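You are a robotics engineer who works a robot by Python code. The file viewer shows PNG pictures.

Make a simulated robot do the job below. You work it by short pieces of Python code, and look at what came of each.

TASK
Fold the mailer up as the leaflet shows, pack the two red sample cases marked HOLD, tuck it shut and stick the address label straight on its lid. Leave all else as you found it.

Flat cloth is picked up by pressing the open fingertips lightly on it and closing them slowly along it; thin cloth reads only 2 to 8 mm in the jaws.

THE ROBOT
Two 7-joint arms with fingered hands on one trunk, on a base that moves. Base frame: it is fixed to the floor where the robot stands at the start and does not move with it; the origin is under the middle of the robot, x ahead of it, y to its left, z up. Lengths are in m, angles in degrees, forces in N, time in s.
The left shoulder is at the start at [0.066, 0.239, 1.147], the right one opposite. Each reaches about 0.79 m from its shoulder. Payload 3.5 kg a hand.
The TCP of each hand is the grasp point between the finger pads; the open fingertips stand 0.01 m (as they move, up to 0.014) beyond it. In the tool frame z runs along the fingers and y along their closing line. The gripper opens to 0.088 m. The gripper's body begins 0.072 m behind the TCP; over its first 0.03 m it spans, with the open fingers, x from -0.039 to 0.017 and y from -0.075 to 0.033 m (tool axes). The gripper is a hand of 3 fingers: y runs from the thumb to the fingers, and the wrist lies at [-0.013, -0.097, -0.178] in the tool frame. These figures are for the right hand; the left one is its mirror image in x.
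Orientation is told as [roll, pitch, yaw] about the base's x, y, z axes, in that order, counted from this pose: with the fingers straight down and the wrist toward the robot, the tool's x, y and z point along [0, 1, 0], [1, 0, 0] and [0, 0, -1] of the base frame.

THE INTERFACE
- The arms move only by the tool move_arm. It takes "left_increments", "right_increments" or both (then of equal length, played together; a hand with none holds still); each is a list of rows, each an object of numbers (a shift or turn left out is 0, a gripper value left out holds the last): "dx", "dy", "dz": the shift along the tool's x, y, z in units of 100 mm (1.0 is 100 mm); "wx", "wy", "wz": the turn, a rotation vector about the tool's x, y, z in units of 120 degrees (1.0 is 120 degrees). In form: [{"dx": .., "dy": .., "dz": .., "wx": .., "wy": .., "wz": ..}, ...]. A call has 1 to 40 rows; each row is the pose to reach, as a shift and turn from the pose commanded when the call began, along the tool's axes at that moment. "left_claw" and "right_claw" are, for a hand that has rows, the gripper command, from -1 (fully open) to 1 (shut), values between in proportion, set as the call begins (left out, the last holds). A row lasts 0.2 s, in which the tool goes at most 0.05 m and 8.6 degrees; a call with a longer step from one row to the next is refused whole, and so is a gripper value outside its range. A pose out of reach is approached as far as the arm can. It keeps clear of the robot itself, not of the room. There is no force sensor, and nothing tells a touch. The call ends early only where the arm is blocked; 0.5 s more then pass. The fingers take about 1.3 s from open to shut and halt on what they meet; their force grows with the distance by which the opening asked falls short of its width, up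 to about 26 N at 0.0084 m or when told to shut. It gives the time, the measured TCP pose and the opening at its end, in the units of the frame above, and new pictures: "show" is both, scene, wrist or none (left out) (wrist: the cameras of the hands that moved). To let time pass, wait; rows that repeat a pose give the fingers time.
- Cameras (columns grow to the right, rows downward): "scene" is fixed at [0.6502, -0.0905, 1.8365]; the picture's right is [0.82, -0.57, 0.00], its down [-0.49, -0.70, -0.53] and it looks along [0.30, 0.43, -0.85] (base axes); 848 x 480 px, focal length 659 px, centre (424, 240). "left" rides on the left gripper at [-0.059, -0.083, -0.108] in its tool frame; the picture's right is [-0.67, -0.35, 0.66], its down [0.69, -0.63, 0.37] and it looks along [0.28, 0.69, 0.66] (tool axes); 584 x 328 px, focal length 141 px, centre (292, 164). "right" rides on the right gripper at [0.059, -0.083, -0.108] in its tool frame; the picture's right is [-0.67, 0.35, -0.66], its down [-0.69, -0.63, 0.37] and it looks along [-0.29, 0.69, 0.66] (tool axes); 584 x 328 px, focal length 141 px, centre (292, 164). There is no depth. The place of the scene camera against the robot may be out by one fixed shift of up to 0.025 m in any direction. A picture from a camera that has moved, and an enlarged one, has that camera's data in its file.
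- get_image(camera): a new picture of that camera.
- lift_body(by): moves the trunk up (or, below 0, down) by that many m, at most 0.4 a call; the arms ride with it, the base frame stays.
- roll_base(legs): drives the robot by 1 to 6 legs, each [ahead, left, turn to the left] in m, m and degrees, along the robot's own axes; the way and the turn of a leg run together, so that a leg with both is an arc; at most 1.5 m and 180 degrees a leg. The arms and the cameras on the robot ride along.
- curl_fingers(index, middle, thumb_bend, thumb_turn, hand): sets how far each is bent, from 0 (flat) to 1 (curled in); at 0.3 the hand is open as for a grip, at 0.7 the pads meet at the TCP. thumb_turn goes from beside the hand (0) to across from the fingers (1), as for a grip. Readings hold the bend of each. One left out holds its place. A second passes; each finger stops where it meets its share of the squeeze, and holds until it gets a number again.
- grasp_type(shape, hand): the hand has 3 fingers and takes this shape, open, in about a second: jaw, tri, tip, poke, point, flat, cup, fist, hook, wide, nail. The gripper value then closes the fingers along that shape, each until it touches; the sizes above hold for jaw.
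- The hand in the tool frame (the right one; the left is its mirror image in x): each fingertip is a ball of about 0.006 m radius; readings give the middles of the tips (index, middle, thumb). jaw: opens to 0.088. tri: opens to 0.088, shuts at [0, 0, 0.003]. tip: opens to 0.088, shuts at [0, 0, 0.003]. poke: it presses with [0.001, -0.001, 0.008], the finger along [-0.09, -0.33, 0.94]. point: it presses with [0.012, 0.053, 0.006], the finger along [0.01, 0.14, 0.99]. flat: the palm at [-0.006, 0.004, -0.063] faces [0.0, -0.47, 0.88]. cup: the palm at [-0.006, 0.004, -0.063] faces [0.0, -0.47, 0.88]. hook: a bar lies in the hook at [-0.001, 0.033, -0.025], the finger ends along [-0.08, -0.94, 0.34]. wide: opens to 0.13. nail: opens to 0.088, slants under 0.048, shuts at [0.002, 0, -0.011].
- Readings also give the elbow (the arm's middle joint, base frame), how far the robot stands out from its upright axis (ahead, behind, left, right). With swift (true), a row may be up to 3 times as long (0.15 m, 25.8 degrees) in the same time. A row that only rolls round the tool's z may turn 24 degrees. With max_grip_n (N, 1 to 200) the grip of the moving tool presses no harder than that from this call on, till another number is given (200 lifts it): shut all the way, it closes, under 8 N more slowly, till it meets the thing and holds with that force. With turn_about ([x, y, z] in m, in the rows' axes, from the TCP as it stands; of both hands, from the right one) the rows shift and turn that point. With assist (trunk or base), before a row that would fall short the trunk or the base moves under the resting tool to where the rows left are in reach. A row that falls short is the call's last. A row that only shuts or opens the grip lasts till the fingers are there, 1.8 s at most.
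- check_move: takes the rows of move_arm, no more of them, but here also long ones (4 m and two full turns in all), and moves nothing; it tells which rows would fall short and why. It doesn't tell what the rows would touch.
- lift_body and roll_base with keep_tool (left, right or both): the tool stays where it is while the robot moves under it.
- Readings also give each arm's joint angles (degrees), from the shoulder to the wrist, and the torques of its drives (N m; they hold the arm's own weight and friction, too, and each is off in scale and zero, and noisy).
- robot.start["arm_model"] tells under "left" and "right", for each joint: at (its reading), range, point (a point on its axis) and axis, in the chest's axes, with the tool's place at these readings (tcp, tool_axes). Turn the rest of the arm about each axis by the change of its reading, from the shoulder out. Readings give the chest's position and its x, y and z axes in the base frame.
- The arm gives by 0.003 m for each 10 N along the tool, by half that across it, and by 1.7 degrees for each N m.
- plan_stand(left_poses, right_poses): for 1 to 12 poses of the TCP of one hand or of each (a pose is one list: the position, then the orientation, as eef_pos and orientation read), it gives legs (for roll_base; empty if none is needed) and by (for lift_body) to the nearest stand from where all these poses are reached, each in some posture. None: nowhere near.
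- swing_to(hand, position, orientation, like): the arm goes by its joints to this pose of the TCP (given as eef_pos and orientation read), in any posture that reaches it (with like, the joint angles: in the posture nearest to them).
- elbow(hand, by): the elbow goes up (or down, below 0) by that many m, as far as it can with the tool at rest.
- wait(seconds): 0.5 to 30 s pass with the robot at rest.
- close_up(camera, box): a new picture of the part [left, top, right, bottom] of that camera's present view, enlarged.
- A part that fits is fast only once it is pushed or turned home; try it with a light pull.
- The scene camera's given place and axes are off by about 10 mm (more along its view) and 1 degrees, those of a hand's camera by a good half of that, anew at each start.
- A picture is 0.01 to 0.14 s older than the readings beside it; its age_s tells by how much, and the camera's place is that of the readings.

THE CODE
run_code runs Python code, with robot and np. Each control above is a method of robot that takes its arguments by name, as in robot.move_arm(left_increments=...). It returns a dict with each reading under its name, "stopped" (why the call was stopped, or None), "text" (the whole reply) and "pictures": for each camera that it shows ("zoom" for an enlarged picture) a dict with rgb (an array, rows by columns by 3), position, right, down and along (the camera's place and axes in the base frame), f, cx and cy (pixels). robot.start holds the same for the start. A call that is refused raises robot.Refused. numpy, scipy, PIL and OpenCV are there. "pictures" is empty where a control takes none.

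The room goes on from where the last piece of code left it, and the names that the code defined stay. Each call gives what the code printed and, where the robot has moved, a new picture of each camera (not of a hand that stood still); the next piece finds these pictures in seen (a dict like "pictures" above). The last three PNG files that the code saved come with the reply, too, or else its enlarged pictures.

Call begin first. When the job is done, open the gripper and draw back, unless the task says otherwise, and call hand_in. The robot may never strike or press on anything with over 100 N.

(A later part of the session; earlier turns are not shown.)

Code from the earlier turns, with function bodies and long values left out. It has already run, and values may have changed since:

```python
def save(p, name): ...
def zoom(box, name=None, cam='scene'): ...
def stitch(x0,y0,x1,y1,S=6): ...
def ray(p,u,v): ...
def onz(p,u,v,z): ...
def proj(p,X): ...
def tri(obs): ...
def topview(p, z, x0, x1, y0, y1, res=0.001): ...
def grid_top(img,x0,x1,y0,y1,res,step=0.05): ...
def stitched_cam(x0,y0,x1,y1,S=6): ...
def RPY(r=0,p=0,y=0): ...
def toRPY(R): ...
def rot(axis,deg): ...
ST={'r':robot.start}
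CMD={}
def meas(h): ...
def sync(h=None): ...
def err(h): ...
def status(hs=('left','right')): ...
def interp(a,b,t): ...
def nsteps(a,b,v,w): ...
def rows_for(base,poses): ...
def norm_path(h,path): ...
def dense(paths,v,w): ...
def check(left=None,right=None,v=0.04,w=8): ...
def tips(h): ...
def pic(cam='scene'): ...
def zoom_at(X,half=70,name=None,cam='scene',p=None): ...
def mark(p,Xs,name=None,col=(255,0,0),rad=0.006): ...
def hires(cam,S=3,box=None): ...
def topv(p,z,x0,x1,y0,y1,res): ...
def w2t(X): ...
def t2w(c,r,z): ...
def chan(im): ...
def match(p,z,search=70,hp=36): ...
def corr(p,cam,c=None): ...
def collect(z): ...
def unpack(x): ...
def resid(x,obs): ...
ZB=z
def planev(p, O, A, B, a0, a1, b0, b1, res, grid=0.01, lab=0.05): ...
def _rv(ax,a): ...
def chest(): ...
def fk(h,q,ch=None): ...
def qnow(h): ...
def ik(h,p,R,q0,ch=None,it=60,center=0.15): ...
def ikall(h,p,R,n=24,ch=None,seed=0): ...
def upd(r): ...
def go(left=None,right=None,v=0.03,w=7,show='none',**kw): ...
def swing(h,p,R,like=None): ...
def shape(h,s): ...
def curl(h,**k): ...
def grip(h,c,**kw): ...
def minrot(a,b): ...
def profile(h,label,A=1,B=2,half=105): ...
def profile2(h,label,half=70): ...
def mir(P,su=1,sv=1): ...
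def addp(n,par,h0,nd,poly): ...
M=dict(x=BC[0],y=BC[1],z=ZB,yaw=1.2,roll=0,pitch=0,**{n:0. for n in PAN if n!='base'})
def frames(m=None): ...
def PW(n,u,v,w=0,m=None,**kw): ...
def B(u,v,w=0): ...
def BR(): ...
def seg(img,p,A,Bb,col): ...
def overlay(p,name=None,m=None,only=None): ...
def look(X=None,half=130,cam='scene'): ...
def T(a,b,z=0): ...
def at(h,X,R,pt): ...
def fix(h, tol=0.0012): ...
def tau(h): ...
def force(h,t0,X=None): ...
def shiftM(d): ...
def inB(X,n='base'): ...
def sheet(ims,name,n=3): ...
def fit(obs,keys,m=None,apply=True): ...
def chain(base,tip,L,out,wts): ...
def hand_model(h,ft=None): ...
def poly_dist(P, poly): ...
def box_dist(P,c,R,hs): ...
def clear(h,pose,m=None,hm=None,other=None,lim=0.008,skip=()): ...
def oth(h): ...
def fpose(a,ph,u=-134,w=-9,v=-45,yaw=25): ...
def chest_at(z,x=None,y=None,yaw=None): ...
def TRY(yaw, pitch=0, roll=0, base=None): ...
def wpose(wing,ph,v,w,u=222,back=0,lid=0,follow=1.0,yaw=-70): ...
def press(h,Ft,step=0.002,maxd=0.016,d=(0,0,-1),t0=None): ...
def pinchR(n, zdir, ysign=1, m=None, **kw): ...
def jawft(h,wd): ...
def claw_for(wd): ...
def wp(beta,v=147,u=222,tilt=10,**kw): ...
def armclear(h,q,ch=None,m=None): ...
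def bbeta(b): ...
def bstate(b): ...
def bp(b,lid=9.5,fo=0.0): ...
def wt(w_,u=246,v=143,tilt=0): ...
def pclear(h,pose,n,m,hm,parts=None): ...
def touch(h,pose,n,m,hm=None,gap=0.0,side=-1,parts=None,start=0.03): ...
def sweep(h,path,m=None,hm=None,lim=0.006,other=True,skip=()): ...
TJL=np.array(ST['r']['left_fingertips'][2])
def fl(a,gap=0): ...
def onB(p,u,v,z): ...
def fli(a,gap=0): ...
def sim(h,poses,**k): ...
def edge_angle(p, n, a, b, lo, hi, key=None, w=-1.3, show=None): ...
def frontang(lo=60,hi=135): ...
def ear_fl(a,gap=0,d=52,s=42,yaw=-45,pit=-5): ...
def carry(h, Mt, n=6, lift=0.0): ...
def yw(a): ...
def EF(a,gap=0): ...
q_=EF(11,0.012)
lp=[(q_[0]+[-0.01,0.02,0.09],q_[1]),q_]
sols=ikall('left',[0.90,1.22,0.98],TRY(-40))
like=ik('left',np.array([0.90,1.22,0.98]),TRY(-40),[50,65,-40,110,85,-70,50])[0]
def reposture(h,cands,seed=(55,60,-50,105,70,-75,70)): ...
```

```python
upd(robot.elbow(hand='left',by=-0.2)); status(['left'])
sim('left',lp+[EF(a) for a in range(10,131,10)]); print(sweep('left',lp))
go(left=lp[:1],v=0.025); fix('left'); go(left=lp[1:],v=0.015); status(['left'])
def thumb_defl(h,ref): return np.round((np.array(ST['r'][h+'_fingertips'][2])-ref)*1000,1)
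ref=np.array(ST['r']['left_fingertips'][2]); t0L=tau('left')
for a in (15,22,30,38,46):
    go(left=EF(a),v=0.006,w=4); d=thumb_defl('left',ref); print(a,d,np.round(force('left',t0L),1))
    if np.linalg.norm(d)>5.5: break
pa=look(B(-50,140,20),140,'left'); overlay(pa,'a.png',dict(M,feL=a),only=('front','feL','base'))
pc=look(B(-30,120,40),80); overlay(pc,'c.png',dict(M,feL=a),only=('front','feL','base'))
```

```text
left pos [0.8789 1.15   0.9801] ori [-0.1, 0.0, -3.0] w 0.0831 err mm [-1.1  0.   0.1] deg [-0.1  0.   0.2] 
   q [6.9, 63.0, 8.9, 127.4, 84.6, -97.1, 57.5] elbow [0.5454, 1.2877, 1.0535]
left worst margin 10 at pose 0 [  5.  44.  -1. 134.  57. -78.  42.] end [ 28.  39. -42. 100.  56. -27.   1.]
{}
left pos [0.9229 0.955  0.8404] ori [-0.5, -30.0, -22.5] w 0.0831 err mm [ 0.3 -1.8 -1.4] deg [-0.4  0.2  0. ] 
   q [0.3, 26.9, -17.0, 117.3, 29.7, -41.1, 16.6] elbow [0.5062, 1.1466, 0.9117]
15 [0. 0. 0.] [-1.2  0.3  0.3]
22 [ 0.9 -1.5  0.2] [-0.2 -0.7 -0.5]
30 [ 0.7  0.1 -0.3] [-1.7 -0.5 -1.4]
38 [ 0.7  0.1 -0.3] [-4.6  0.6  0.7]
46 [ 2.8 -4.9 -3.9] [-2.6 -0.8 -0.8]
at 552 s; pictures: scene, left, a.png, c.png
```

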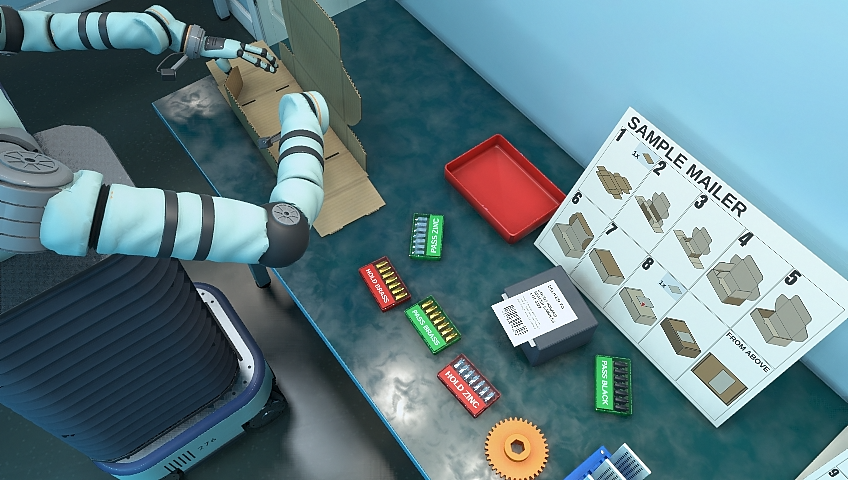

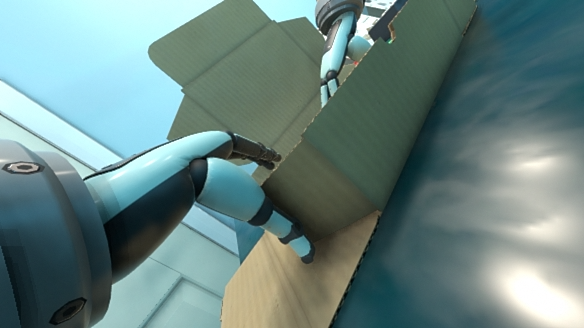

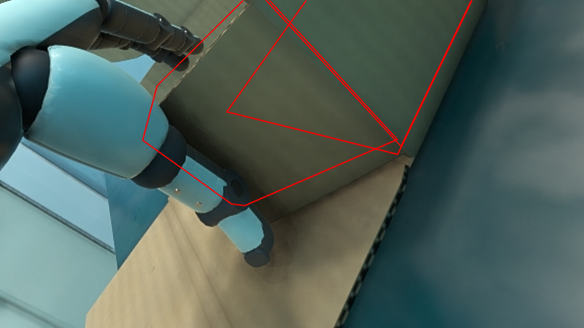

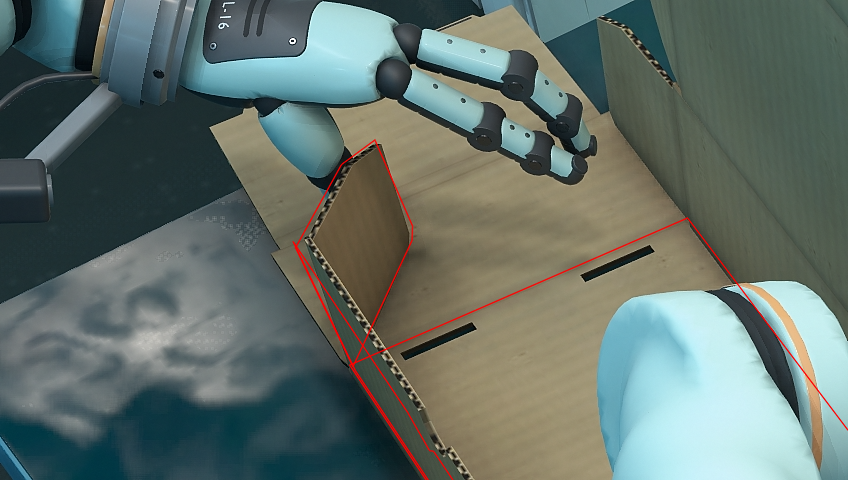

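```python
print(inB(tips('left')),ST['r']['left_fingertips']); status(['left'])
fit([(pc,'feL',(-129.5,183,-1.3),(378,145)),(pc,'front',(-147.5,112.7,-1.3),(309,238)),(pc,'base',(-39.5,109.6),(439,341)),(pc,'base',(39.5,109.6),(617,263))],['x','y','yaw','front','feL'])
print(clear('left',meas('left'),lim=0.008)); print(inB(tips('left')[2],'feL'))
save(look(tips('left')[2],45,'left'),'a.png')
save(look(B(-40,150,10),50,'right'),'b.png')
```

```text
[[ 26.5 104.1  57. ]
 [ 36.2 114.7  56.2]
 [-45.8 161.9   9.4]] [[-0.0052, 0.0485, 0.002], [0.009, 0.05, 0.0037], [0.0022, -0.0552, -0.0031]]
left pos [0.9588 0.931  0.8401] ori [-0.2, -30.1, -37.2] w 0.086 err mm [-0.2  0.3 -2.7] deg [-0.2  0.   0. ] 
   q [15.9, 41.0, -29.5, 106.4, 49.1, -29.4, 6.3] elbow [0.5878, 1.2019, 0.9588]
{'x': 0.9583, 'y': 0.7974, 'yaw': -2.7, 'front': 90.9, 'feL': 42.8} res mm [ 0.  -0.3  0.   0.  -0.3  0.4  0.2 -0.2]
{'thumb>feL': 5.1, 'thumbTip>feL': 4.8, 'thumbTip>outL': 3.4, 'thumbTip>table': 7.6}
[-85.  169.5 -13.8]
at 555 s; pictures: a.png, b.png
```

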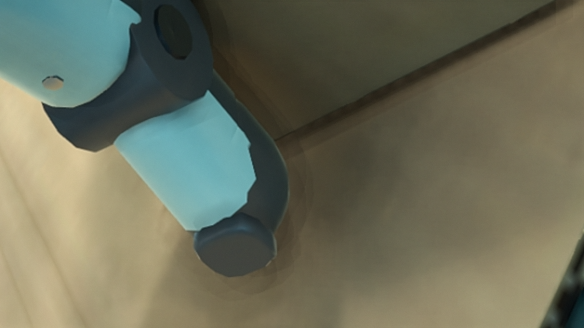

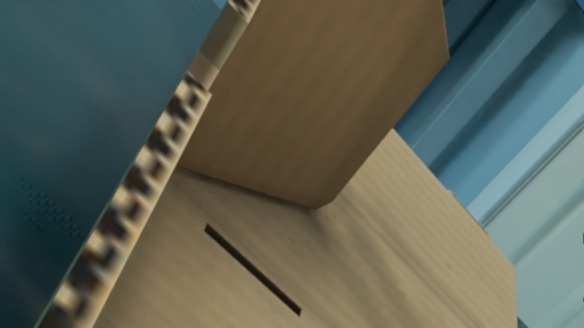

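```python
def EF(a,gap=0,z=0.018,pit=-24):
    m=dict(M,feL=a); X=PW('feL',-74.3-13,112.7+55,-9,m=m); X[2]=ZB+z
    return touch('left',at('left',X,TRY(yw(a),pit),TJL),'feL',m,gap=gap,parts=('thumb',))
go(left=(CMD['left'][0]+[0,0,0.007],None),v=0.005); print(thumb_defl('left',ref))
for a in (52,60,70,80,90,100,110,120,128):
    go(left=EF(a),v=0.006,w=4); d=thumb_defl('left',ref); print(a,d,inB(tips('left')[2]),qnow('left'))
    if np.linalg.norm(d)>6: break
pa=look(B(-50,100,20),140,'left'); overlay(pa,'a.png',dict(M,feL=a),only=('front','feL','base'))
pc=look(B(-30,100,40),80); overlay(pc,'c.png',dict(M,feL=a),only=('front','feL','base'))
```

```text
[ 0.4 -5.  -2.6]
52 [ 1.9 -4.5 -2.2] [-37.3 154.1  16.6] [ 21.3  41.1 -31.6 105.7  52.6 -38.9  10.8]
60 [ 1.9 -4.5 -2.2] [-33.  146.2  17.5] [ 24.   42.  -34.1 103.7  57.6 -37.    5.9]
70 [ 0.  -5.  -2.9] [-29.5 136.9  16.7] [ 25.2  40.8 -34.8 102.6  57.6 -37.3   5.8]
80 [ 0.  -5.  -2.9] [-27.5 131.   16.8] [ 26.8  40.4 -35.9 101.7  58.8 -37.7   5.3]
90 [ 1.3 -4.4 -2.5] [-23.1 121.8  17.3] [ 27.7  39.2 -36.5 101.1  58.4 -38.1   5.5]
100 [ 1.3 -4.4 -2.5] [-23.6 113.6  16.7] [ 28.1  38.3 -36.9 100.9  57.9 -38.5   5.9]
110 [ 0.1 -5.3 -3.3] [-25.4 106.4  17.8] [ 28.7  37.7 -37.7 100.5  58.  -38.6   5.3]
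at 568 s; pictures: scene, left, a.png, c.png
```

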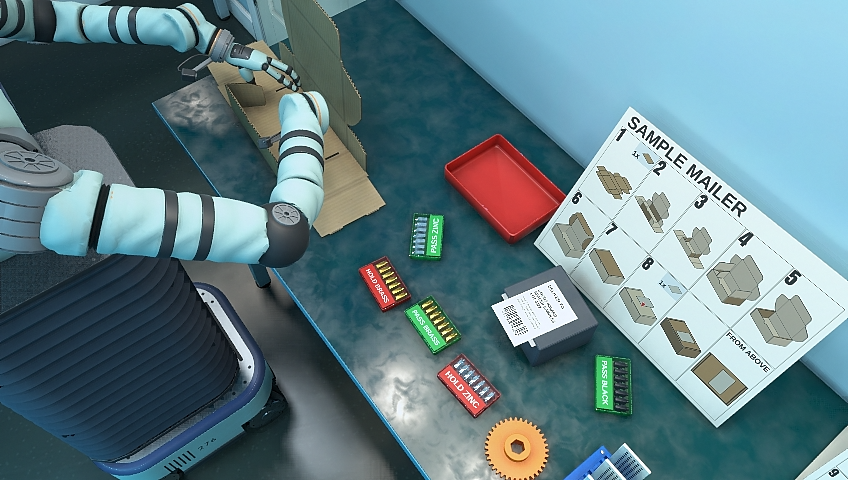

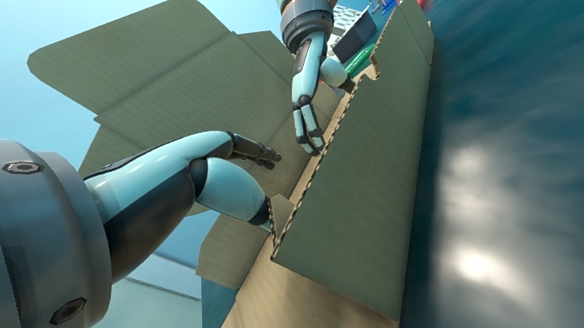

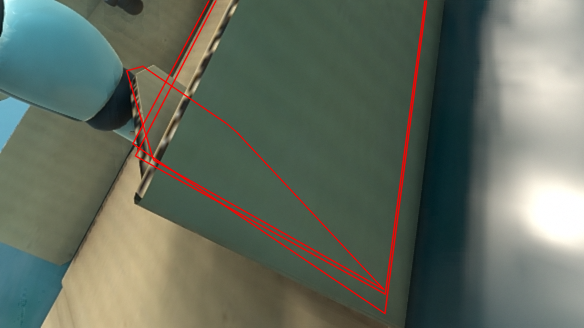

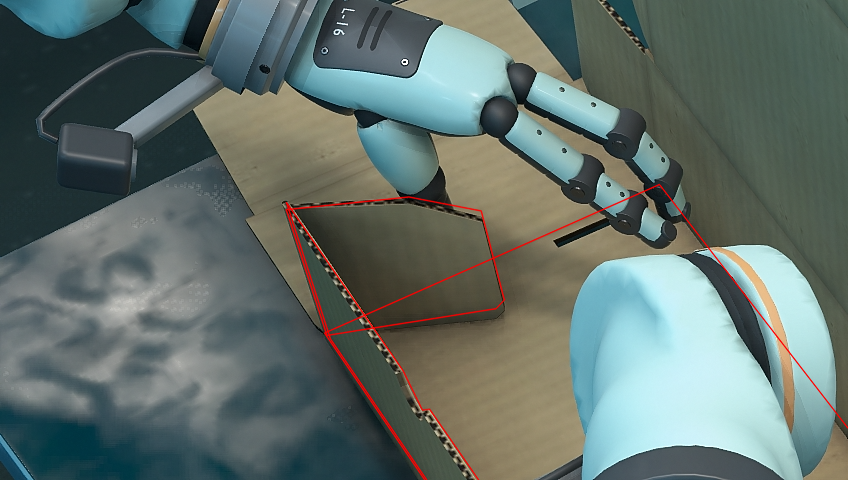

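```python
go(left=[EF(118),EF(126)],v=0.006,w=4)
pc=look(B(-30,100,40),80); overlay(pc,'a.png',dict(M,feL=128),only=('front','feL','base'))
go(left=[EF(110),EF(95),EF(80,0.006)],v=0.008,w=4); print(thumb_defl('left',ref))
M['feL']=90
pc=look(B(-30,100,40),80); overlay(pc,'c.png',only=('front','feL','base'))
pb=look(B(-40,115,30),60,'right'); overlay(pb,'b.png',only=('front','feL','base'))
```

```text
[ 0.9 -1.6 -0.6]
at 576 s; pictures: scene, left, a.png, c.png, b.png
```

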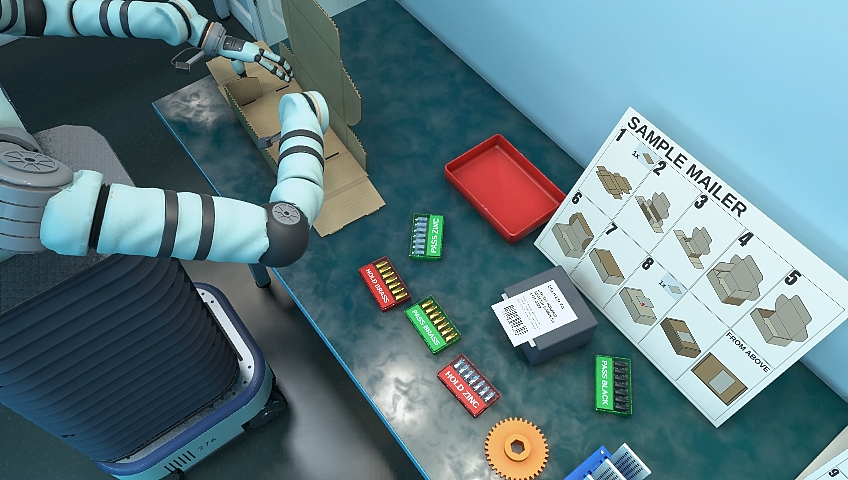

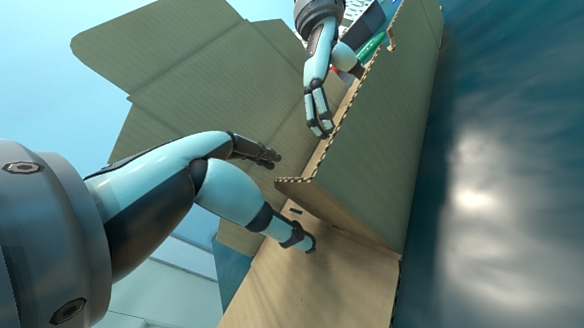

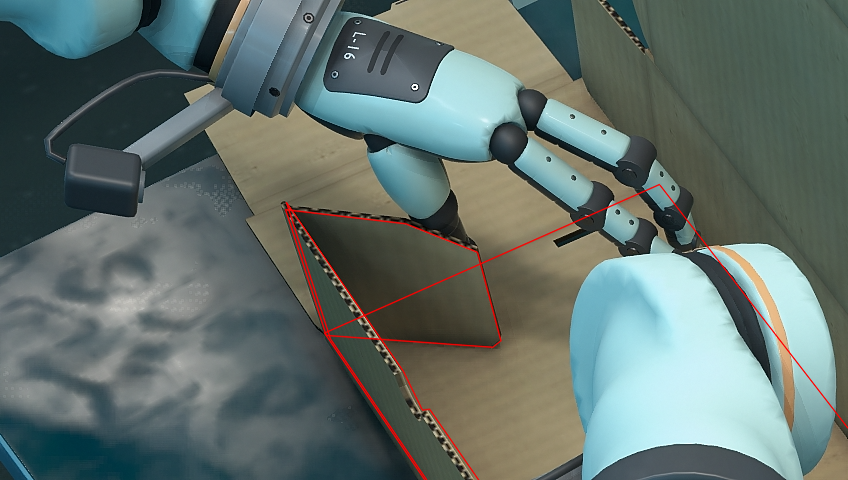

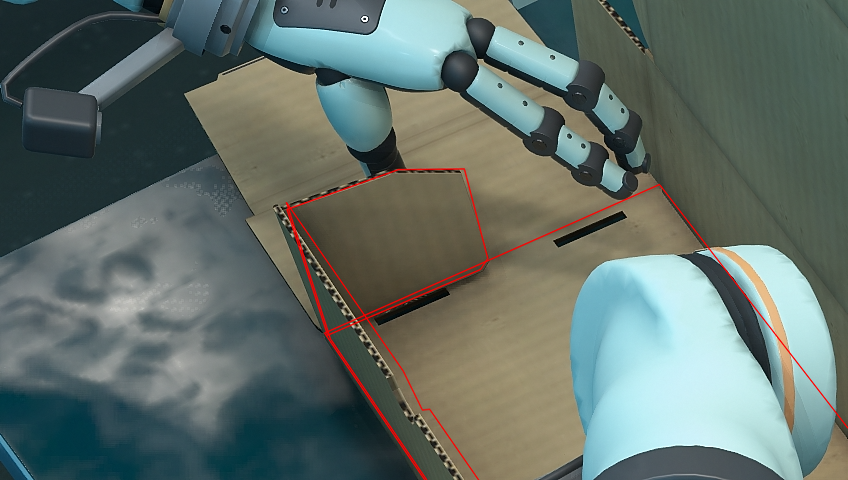

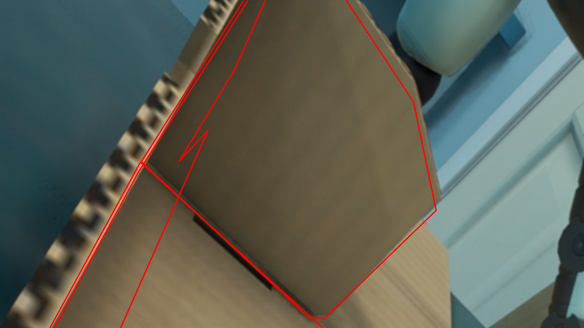

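```python
M.update(feL=93,front=88.5)
go(left=[(CMD['left'][0]+[0,0.02,0.0],None),(B(-10,190,90),TRY(-60,-20))],v=0.02)
shape('left','point'); TPL=np.array(ST['r']['left_fingertips'][0]); print(ST['r']['left_fingertips'])
r=upd(robot.lift_body(by=-0.09,keep_tool='both')); print(r['chest position']); status()
def EB(a,gap=0,z=0.016):
    m=dict(M,beL=a); X=PW('beL',74.3+13,112.7+57,-9,m=m); X[2]=ZB+z
    return touch('left',at('left',X,TRY(float(np.interp(a,[0,40,128],[-95,-85,-85])),-12),TPL),'beL',m,gap=gap,parts=('indexTip',))
for a in (0,15,30,60,90,110,130): print(a,inB(EB(a)[0]),clear('left',EB(a),dict(M,beL=a),other=oth('right'),lim=0.012))
q_=EB(0,0.01); lp=[(q_[0]+BR()@[-0.02,0.06,0.04],q_[1]),(q_[0]+BR()@[0,0.04,0.01],q_[1]),q_]
print(sweep('left',lp)); sim('left',lp+[EB(a) for a in range(10,131,10)]); print(check(left=lp+[EB(a) for a in range(10,131,10)])[:300])
```

```text
[[-0.0111, 0.0564, -0.0023], [0.0083, -0.0057, -0.0464], [-0.0145, 0.0282, -0.022]]
[0.5042, 0.7807, 1.0946]
left pos [0.9572 0.9869 0.8945] ori [0.0, -20.0, -62.7] w 0.0 err mm [ 0.  -0.8 -1.2] deg [-0. -0. -0.] 
   q [38.4, 76.1, -28.8, 114.8, 118.9, -46.6, -22.5] elbow [0.6575, 1.2932, 1.0272]
right pos [0.9634 0.7455 0.8112] ori [-0.3, -1.1, 66.8] w 0.0755 err mm [-1.4 -0.4  5.5] deg [ 0.9 -0.7 -0. ] 
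   q [68.5, 49.0, -62.6, 106.6, 85.0, -59.9, 19.6] elbow [0.8049, 0.3899, 1.0018]
0 [100.3 223.2   1.9] {'index>beL': -1.4, 'indexTip>beL': -0.0, 'indexTip>outL': 9.3, 'indexTip>table': 11.4}
15 [ 81.  224.3   2. ] {'index>beL': -0.5, 'indexTip>beL': -0.0, 'indexTip>outL': 7.2, 'indexTip>table': 11.5}
30 [ 62.2 220.9   2.1] {'index>beL': -0.2, 'indexTip>beL': -0.0, 'indexTip>outL': 7.3, 'indexTip>table': 11.5}
60 [ 35.5 201.8   2.1] {'index>beL': 0.2, 'indexTip>beL': -0.0, 'indexTip>outL': 7.4, 'indexTip>table': 11.6}
90 [ 25.  173.1   2. ] {'indexTip>base': 8.0, 'index>beL': 0.5, 'indexTip>beL': -0.0, 'indexTip>outL': 7.3, 'indexTip>table': 11.5}
110 [ 26.7 153.2   1.9] {'indexTip>base': 7.2, 'index>beL': 0.5, 'indexTip>beL': 0.0, 'indexTip>table': 11.4}
130 [ 35.  135.4   1.8] {'indexTip>base': 7.1, 'index>beL': 0.4, 'indexTip>beL': 0.0, 'indexTip>table': 11.3}
{}
left worst margin 11 at pose 1 [  78.   35.  -25.   13.  136. -123.  -67.] end [ 46.  37. -18.  84. 117. -98. -31.]
every row is in reach
left fingertips at the last pose, as now bent (base frame): [[0.989, 0.878, 0.817], [1.006, 0.946, 0.851], [0.984, 0.909, 0.834]]
at 586 s; pictures: scene, left
```

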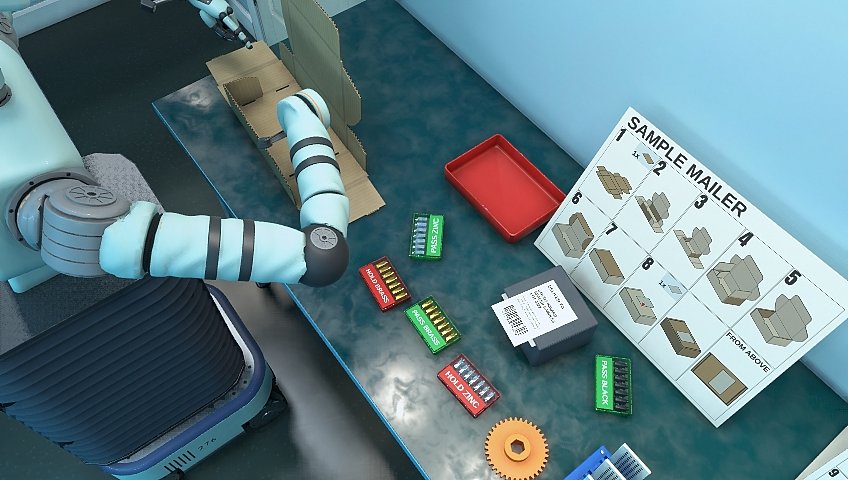

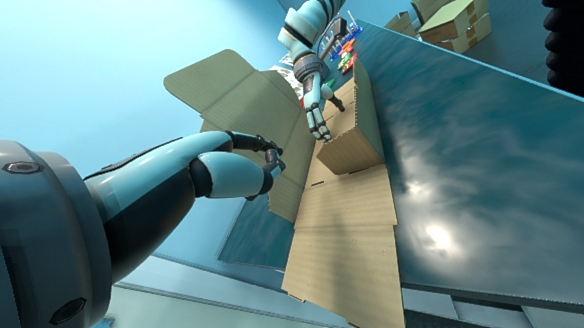

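```python
lp=[(q_[0]+BR()@[-0.03,0.04,0.03],q_[1]),(q_[0]+BR()@[0,0.028,0.005],q_[1]),q_]
print(sweep('left',lp))
go(left=lp[:1],v=0.025); fix('left'); go(left=lp[1:],v=0.012); status(['left'])
def defl(h,ref,i=0): return np.round((np.array(ST['r'][h+'_fingertips'][i])-ref)*1000,1)
ref=np.array(ST['r']['left_fingertips'][0]); t0L=tau('left')
for a in (4,12,20,30,42,55):
    go(left=EB(a),v=0.006,w=4); d=defl('left',ref); print(a,d,inB(tips('left')[0]),np.round(force('left',t0L),1))
    if np.linalg.norm(d)>7: break
pa=look(B(50,140,20),140,'left'); overlay(pa,'a.png',dict(M,beL=a),only=('back','beL','base'))
pc=look(B(30,120,40),80); overlay(pc,'c.png',dict(M,beL=a),only=('back','beL','base'))
```

```text
{}
left pos [1.0827 1.0162 0.8078] ori [0.6, -11.6, -97.4] w 0.0 err mm [3.9 0.9 1. ] deg [ 0.3 -0.6  0.4] 
   q [70.3, 37.6, -31.9, 34.5, 139.0, -112.2, -59.8] elbow [0.8223, 1.1257, 0.9975]
4 [0. 0. 0.] [ 82.6 173.7  13.2] [-0.7 -0.4 -0.3]
12 [-0.1 -0.4  0.1] [ 74.9 174.2  12.3] [ 0.4 -1.2 -1.4]
20 [ 1.1 -1.5 -0.4] [ 66.6 173.9  12.3] [ 0.4 -1.4 -1.5]
30 [1.7 0.5 0.1] [ 55.5 166.2  12.9] [ 0.8 -1.6 -1.7]
42 [ 0.1 -1.   1.2] [ 43.9 161.   11.5] [ 0.7 -1.4 -2.2]
55 [ 0.7  0.6 -0.5] [ 34.9 152.7  12.4] [ 0.7 -1.9 -2.5]
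at 603 s; pictures: scene, left, a.png, c.png
```

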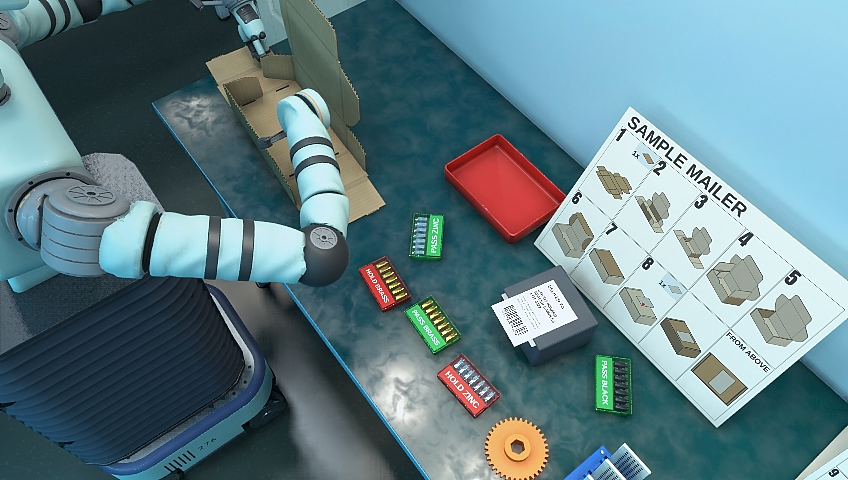

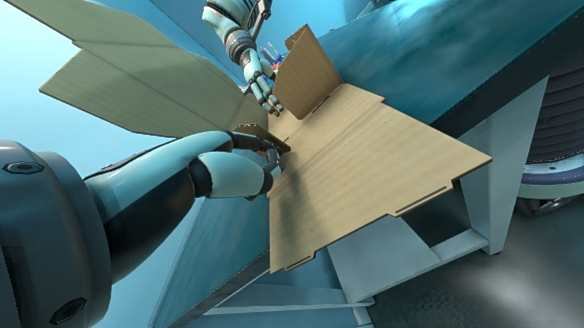

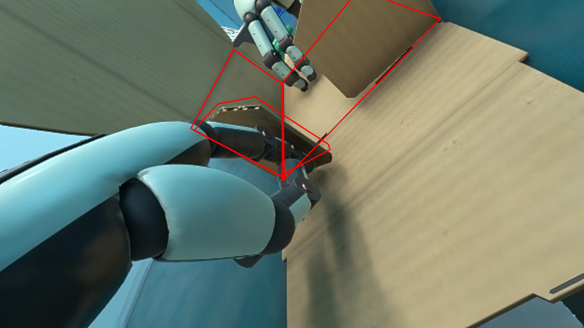

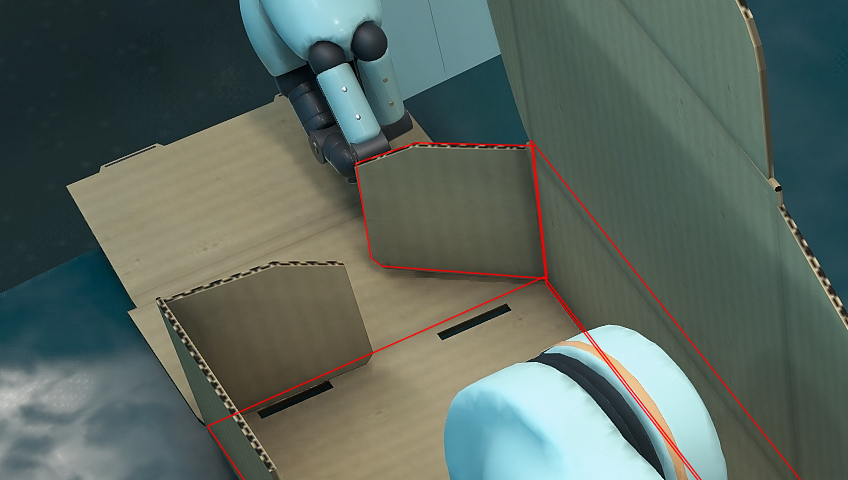

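```python
for a in (70,85,100,115,127):
    go(left=[EB(a-7,z=0.018),EB(a,z=0.018)],v=0.006,w=4); d=defl('left',ref); print(a,d,inB(tips('left')[0]))
    if np.linalg.norm(d)>7: break
pc=look(B(30,120,40),80); overlay(pc,'a.png',dict(M,beL=a),only=('back','beL','base'))
go(left=[EB(110,z=0.018),EB(95,z=0.018),EB(80,0.008,z=0.02)],v=0.008,w=4)
M['beL']=90
pc=look(B(30,120,40),80); overlay(pc,'c.png',only=('back','beL','base','feL'))
pb=look(B(0,115,30),80,'right'); overlay(pb,'b.png',only=('back','beL','base','feL'))
```

```text
70 [ 0.7  0.6 -0.5] [ 27.3 140.8  15.7]
85 [ 0.6 -1.1  1.5] [ 21.1 127.5  12.9]
100 [0.2 0.4 1. ] [ 20.5 110.9  14.2]
115 [ 0.9 -0.5 -0.1] [24.4 96.8 14.1]
127 [-0.1  0.6 -0.1] [28.6 84.4 14.1]
at 617 s; pictures: scene, left, a.png, c.png, b.png
```

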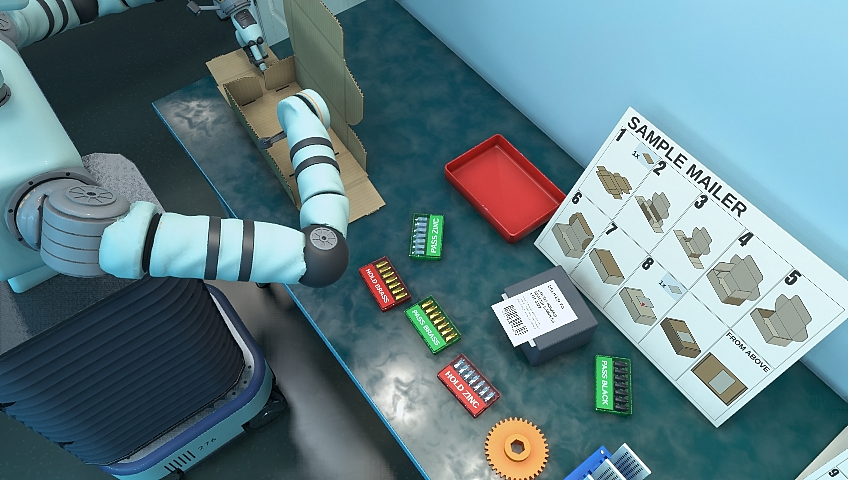

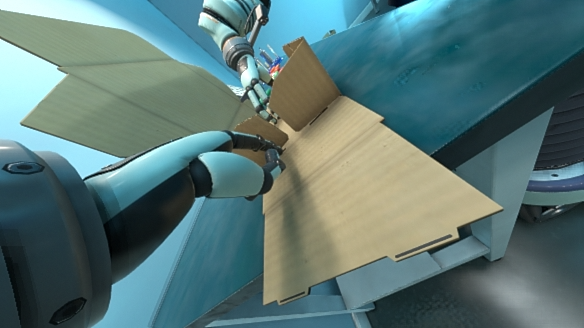

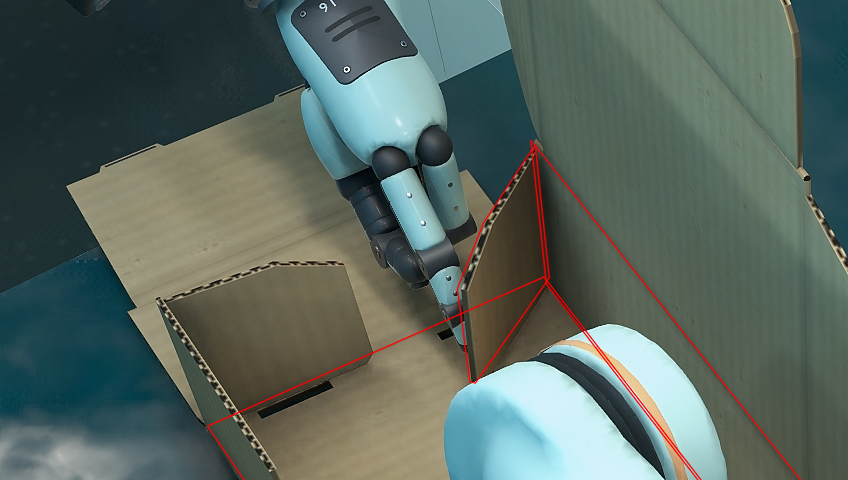

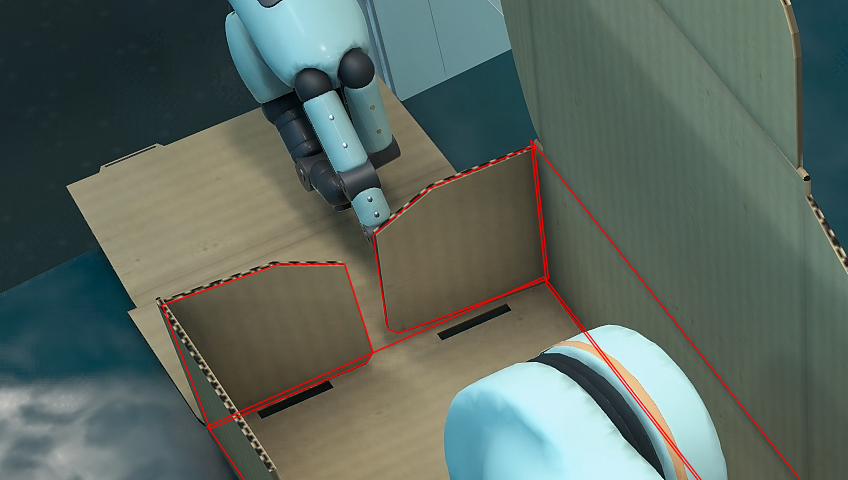

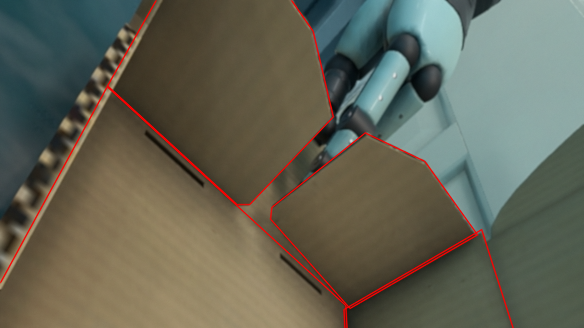

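```python
M.update(back=84.5,lid=1.5)
go(left=[(CMD['left'][0]+BR()@[0,0.06,0.03],None),(B(-20,330,80),TRY(-62,-30))],v=0.02)
shape('left','flat'); print(ST['r']['left_fingertips']); TFL=np.array(ST['r']['left_fingertips'][1])
def sA(o,sp=None,gap=0,v=253):
    sp=min(18,o*0.47) if sp is None else sp
    m=dict(M,outL=o,spL=sp,inL=sp); pit=float(np.interp(o+2*sp,[0,40,126],[-52,-48,-25]))
    return touch('left',at('left',PW('inL',0,v,-9,m=m),TRY(-68,pit),TFL),'inL',m,gap=gap,parts=('indexTip','middleTip')),m
for o in (0,10,25,45,70,90):
    po,m=sA(o); print(o,inB(po[0]),clear('left',po,m,other=oth('right'),lim=0.012))
q_=sA(0,gap=0.012)[0]; lp=[(q_[0]+BR()@[-0.02,0.05,0.0],q_[1]),q_]
print(sweep('left',lp)); pa_=lp+[sA(o)[0] for o in range(0,91,5)]; mg,Q=sim('left',pa_); print(check(left=pa_)[:300]); print([armclear('left',q)[:2] for q in Q[::3]])
```

```text
[[-0.0099, 0.0794, -0.0204], [0.0094, 0.0844, -0.0133], [-0.0363, 0.0463, -0.0387]]
0 [-24.3 287.9 -84.1] {'index>inL': -7.0, 'indexTip>inL': 0.0, 'middle>inL': -6.2, 'middleTip>inL': 0.4, 'middleTip>table': 11.4}
10 [-25.2 288.6 -48.8] {'index>inL': -2.6, 'indexTip>inL': 0.0, 'middle>inL': -1.8, 'middleTip>inL': 0.4}
25 [-27.2 274.3   1.4] {'index>inL': 1.1, 'indexTip>inL': 0.0, 'middle>inL': 1.6, 'middleTip>inL': 0.4}
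45 [-31.  239.5  50.5] {'index>inL': 3.1, 'indexTip>inL': 0.0, 'middle>inL': 3.1, 'middleTip>inL': 0.0}
70 [-33.5 191.3  77.7] {'index>inL': 5.3, 'indexTip>inL': 1.1, 'middle>inL': 4.2, 'middleTip>inL': 0.0}
90 [-35.3 149.3  82.1] {'index>inL': 7.1, 'indexTip>inL': 2.3, 'middle>inL': 4.7, 'middleTip>inL': -0.0}
{'index>inL': (5.0, 1), 'middle>inL': (5.8, 1)}
left worst margin 6 at pose 0 [  27.   34.   17.   43.  158. -124.  -66.] end [ 27.  38.   1. 116. 113. -90. -11.]
every row is in reach
left fingertips at the last pose, as now bent (base frame): [[0.944, 0.883, 0.938], [0.965, 0.88, 0.94], [0.909, 0.911, 0.943]]
[('table', 131), ('table', 106), ('table', 117), ('table', 130), ('table', 135), ('table', 135), ('table', 132)]
at 624 s; pictures: scene, left
```

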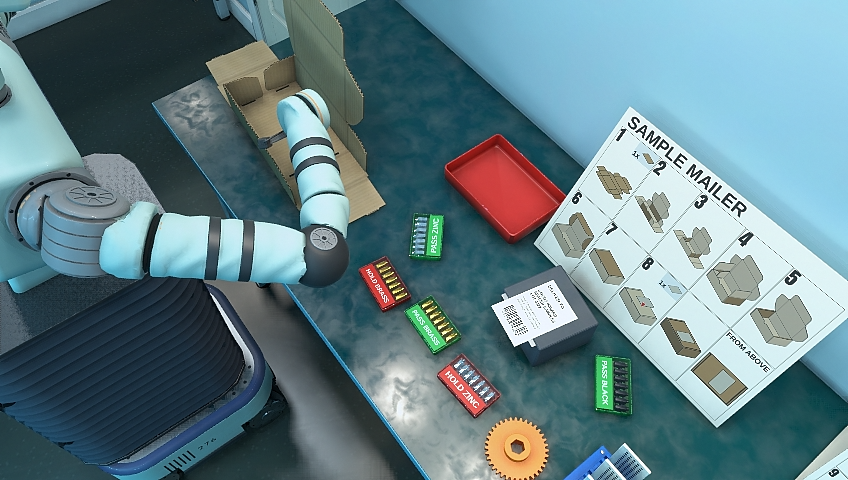

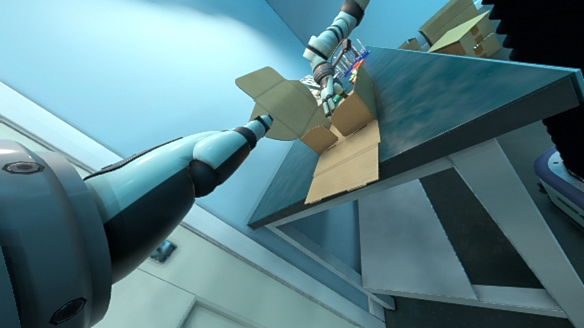

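```python
def sA(o,sp=None,gap=0,v=250):
    sp=min(18,o*0.47) if sp is None else sp
    m=dict(M,outL=o,spL=sp,inL=sp); pit=float(np.interp(o+2*sp,[0,40,126],[-52,-48,-25]))
    return touch('left',at('left',PW('inL',0,v,-9,m=m),TRY(float(np.interp(o,[0,40],[-55,-68])),pit),TFL),'inL',m,gap=gap,parts=('indexTip','middleTip')),m
q_=sA(0,gap=0.016,v=253)[0]; lp=[(q_[0]+BR()@[-0.02,0.04,0.0],q_[1]),q_]
print(sweep('left',lp)); sim('left',lp)
go(left=lp[:1],v=0.02); fix('left'); go(left=lp[1:],v=0.012)
go(left=[sA(o)[0] for o in range(0,51,5)],v=0.012,w=4)
pc=look(B(0,120,60),110); overlay(pc,'a.png',sA(50)[1],only=('outL','spL','inL','base'))
go(left=[sA(o)[0] for o in range(55,86,5)],v=0.012,w=4)
pc=look(B(0,120,60),110); overlay(pc,'c.png',sA(85)[1],only=('outL','spL','inL','base')); save(pc,'b.png')
```

```text
{}
left worst margin 17 at pose 0 [  14.   28.   20.   65.  147. -100.  -71.] end [ 16.  21.  23.  69. 138. -98. -69.]
at 640 s; pictures: scene, left, a.png, c.png, b.png
```

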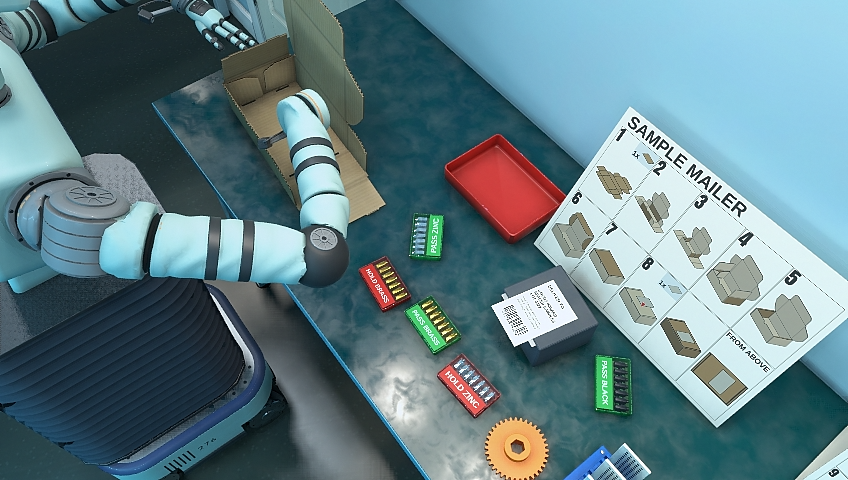

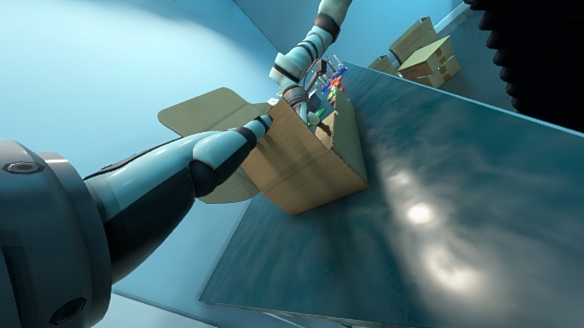

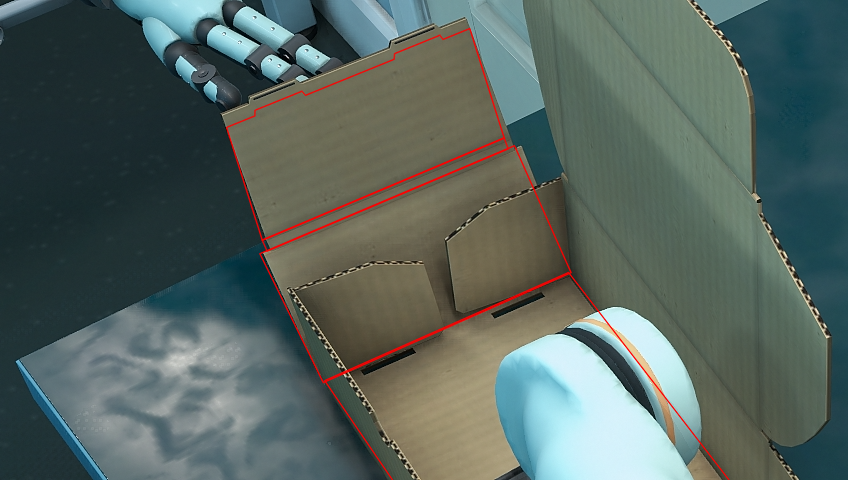

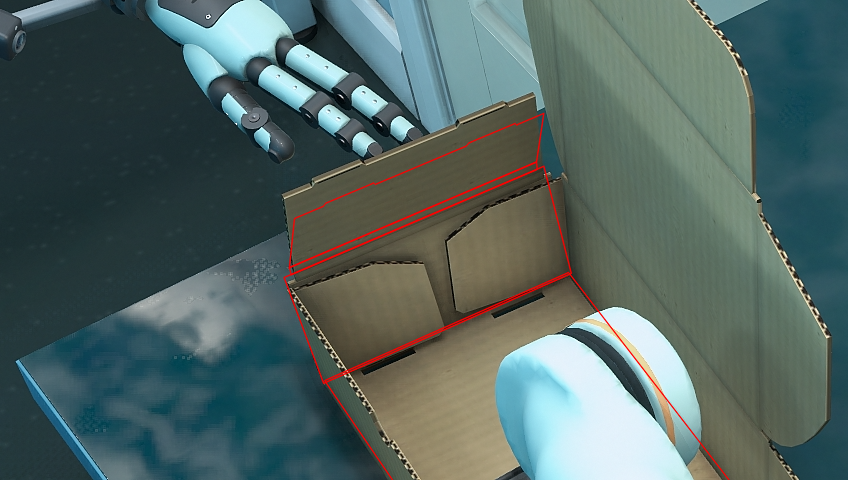

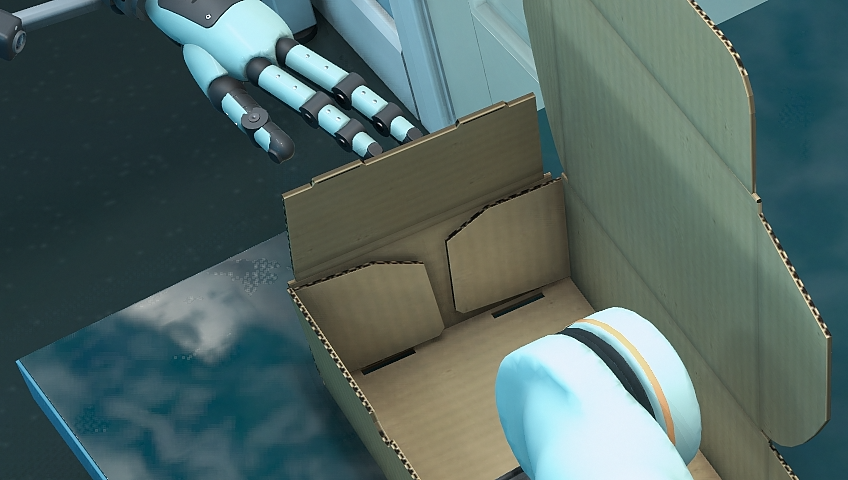

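```python
def sA2(ph,gap=0,v=246):
    m=dict(M,outL=90,spL=ph*0.55,inL=ph*0.45); pit=float(np.interp(ph,[25,100],[-25,5]))
    return touch('left',at('left',PW('inL',0,v,-9,m=m),TRY(-72,pit),TFL),'inL',m,gap=gap,parts=('indexTip','middleTip')),m
for ph in (30,60,90): print(ph,clear('left',*sA2(ph),other=oth('right'),lim=0.012))
go(left=[sA2(p)[0] for p in range(30,91,10)],v=0.01,w=4)
pc=look(B(0,100,60),100); overlay(pc,'a.png',sA2(90)[1],only=('outL','spL','inL','base'))
pb=look(B(0,100,60),90,'left'); overlay(pb,'b.png',sA2(90)[1],only=('outL','spL','inL','base'))
go(left=[sA2(p)[0] for p in range(80,29,-10)]+[sA(o)[0] for o in range(85,44,-10)]+[sA(45,gap=0.03)[0]],v=0.015,w=5)
pc=look(B(0,120,60),110); save(pc,'c.png')
```

```text
30 {'index>inL': 7.4, 'indexTip>inL': 2.7, 'middle>inL': 4.8, 'middleTip>inL': 0.0}
60 {'index>inL': 8.1, 'indexTip>inL': 3.1, 'middle>inL': 5.0, 'middleTip>inL': -0.0}
90 {'index>inL': 8.6, 'indexTip>inL': 3.7, 'middle>inL': 4.7, 'middleTip>inL': 0.0}
at 651 s; pictures: scene, left, a.png, b.png, c.png
```

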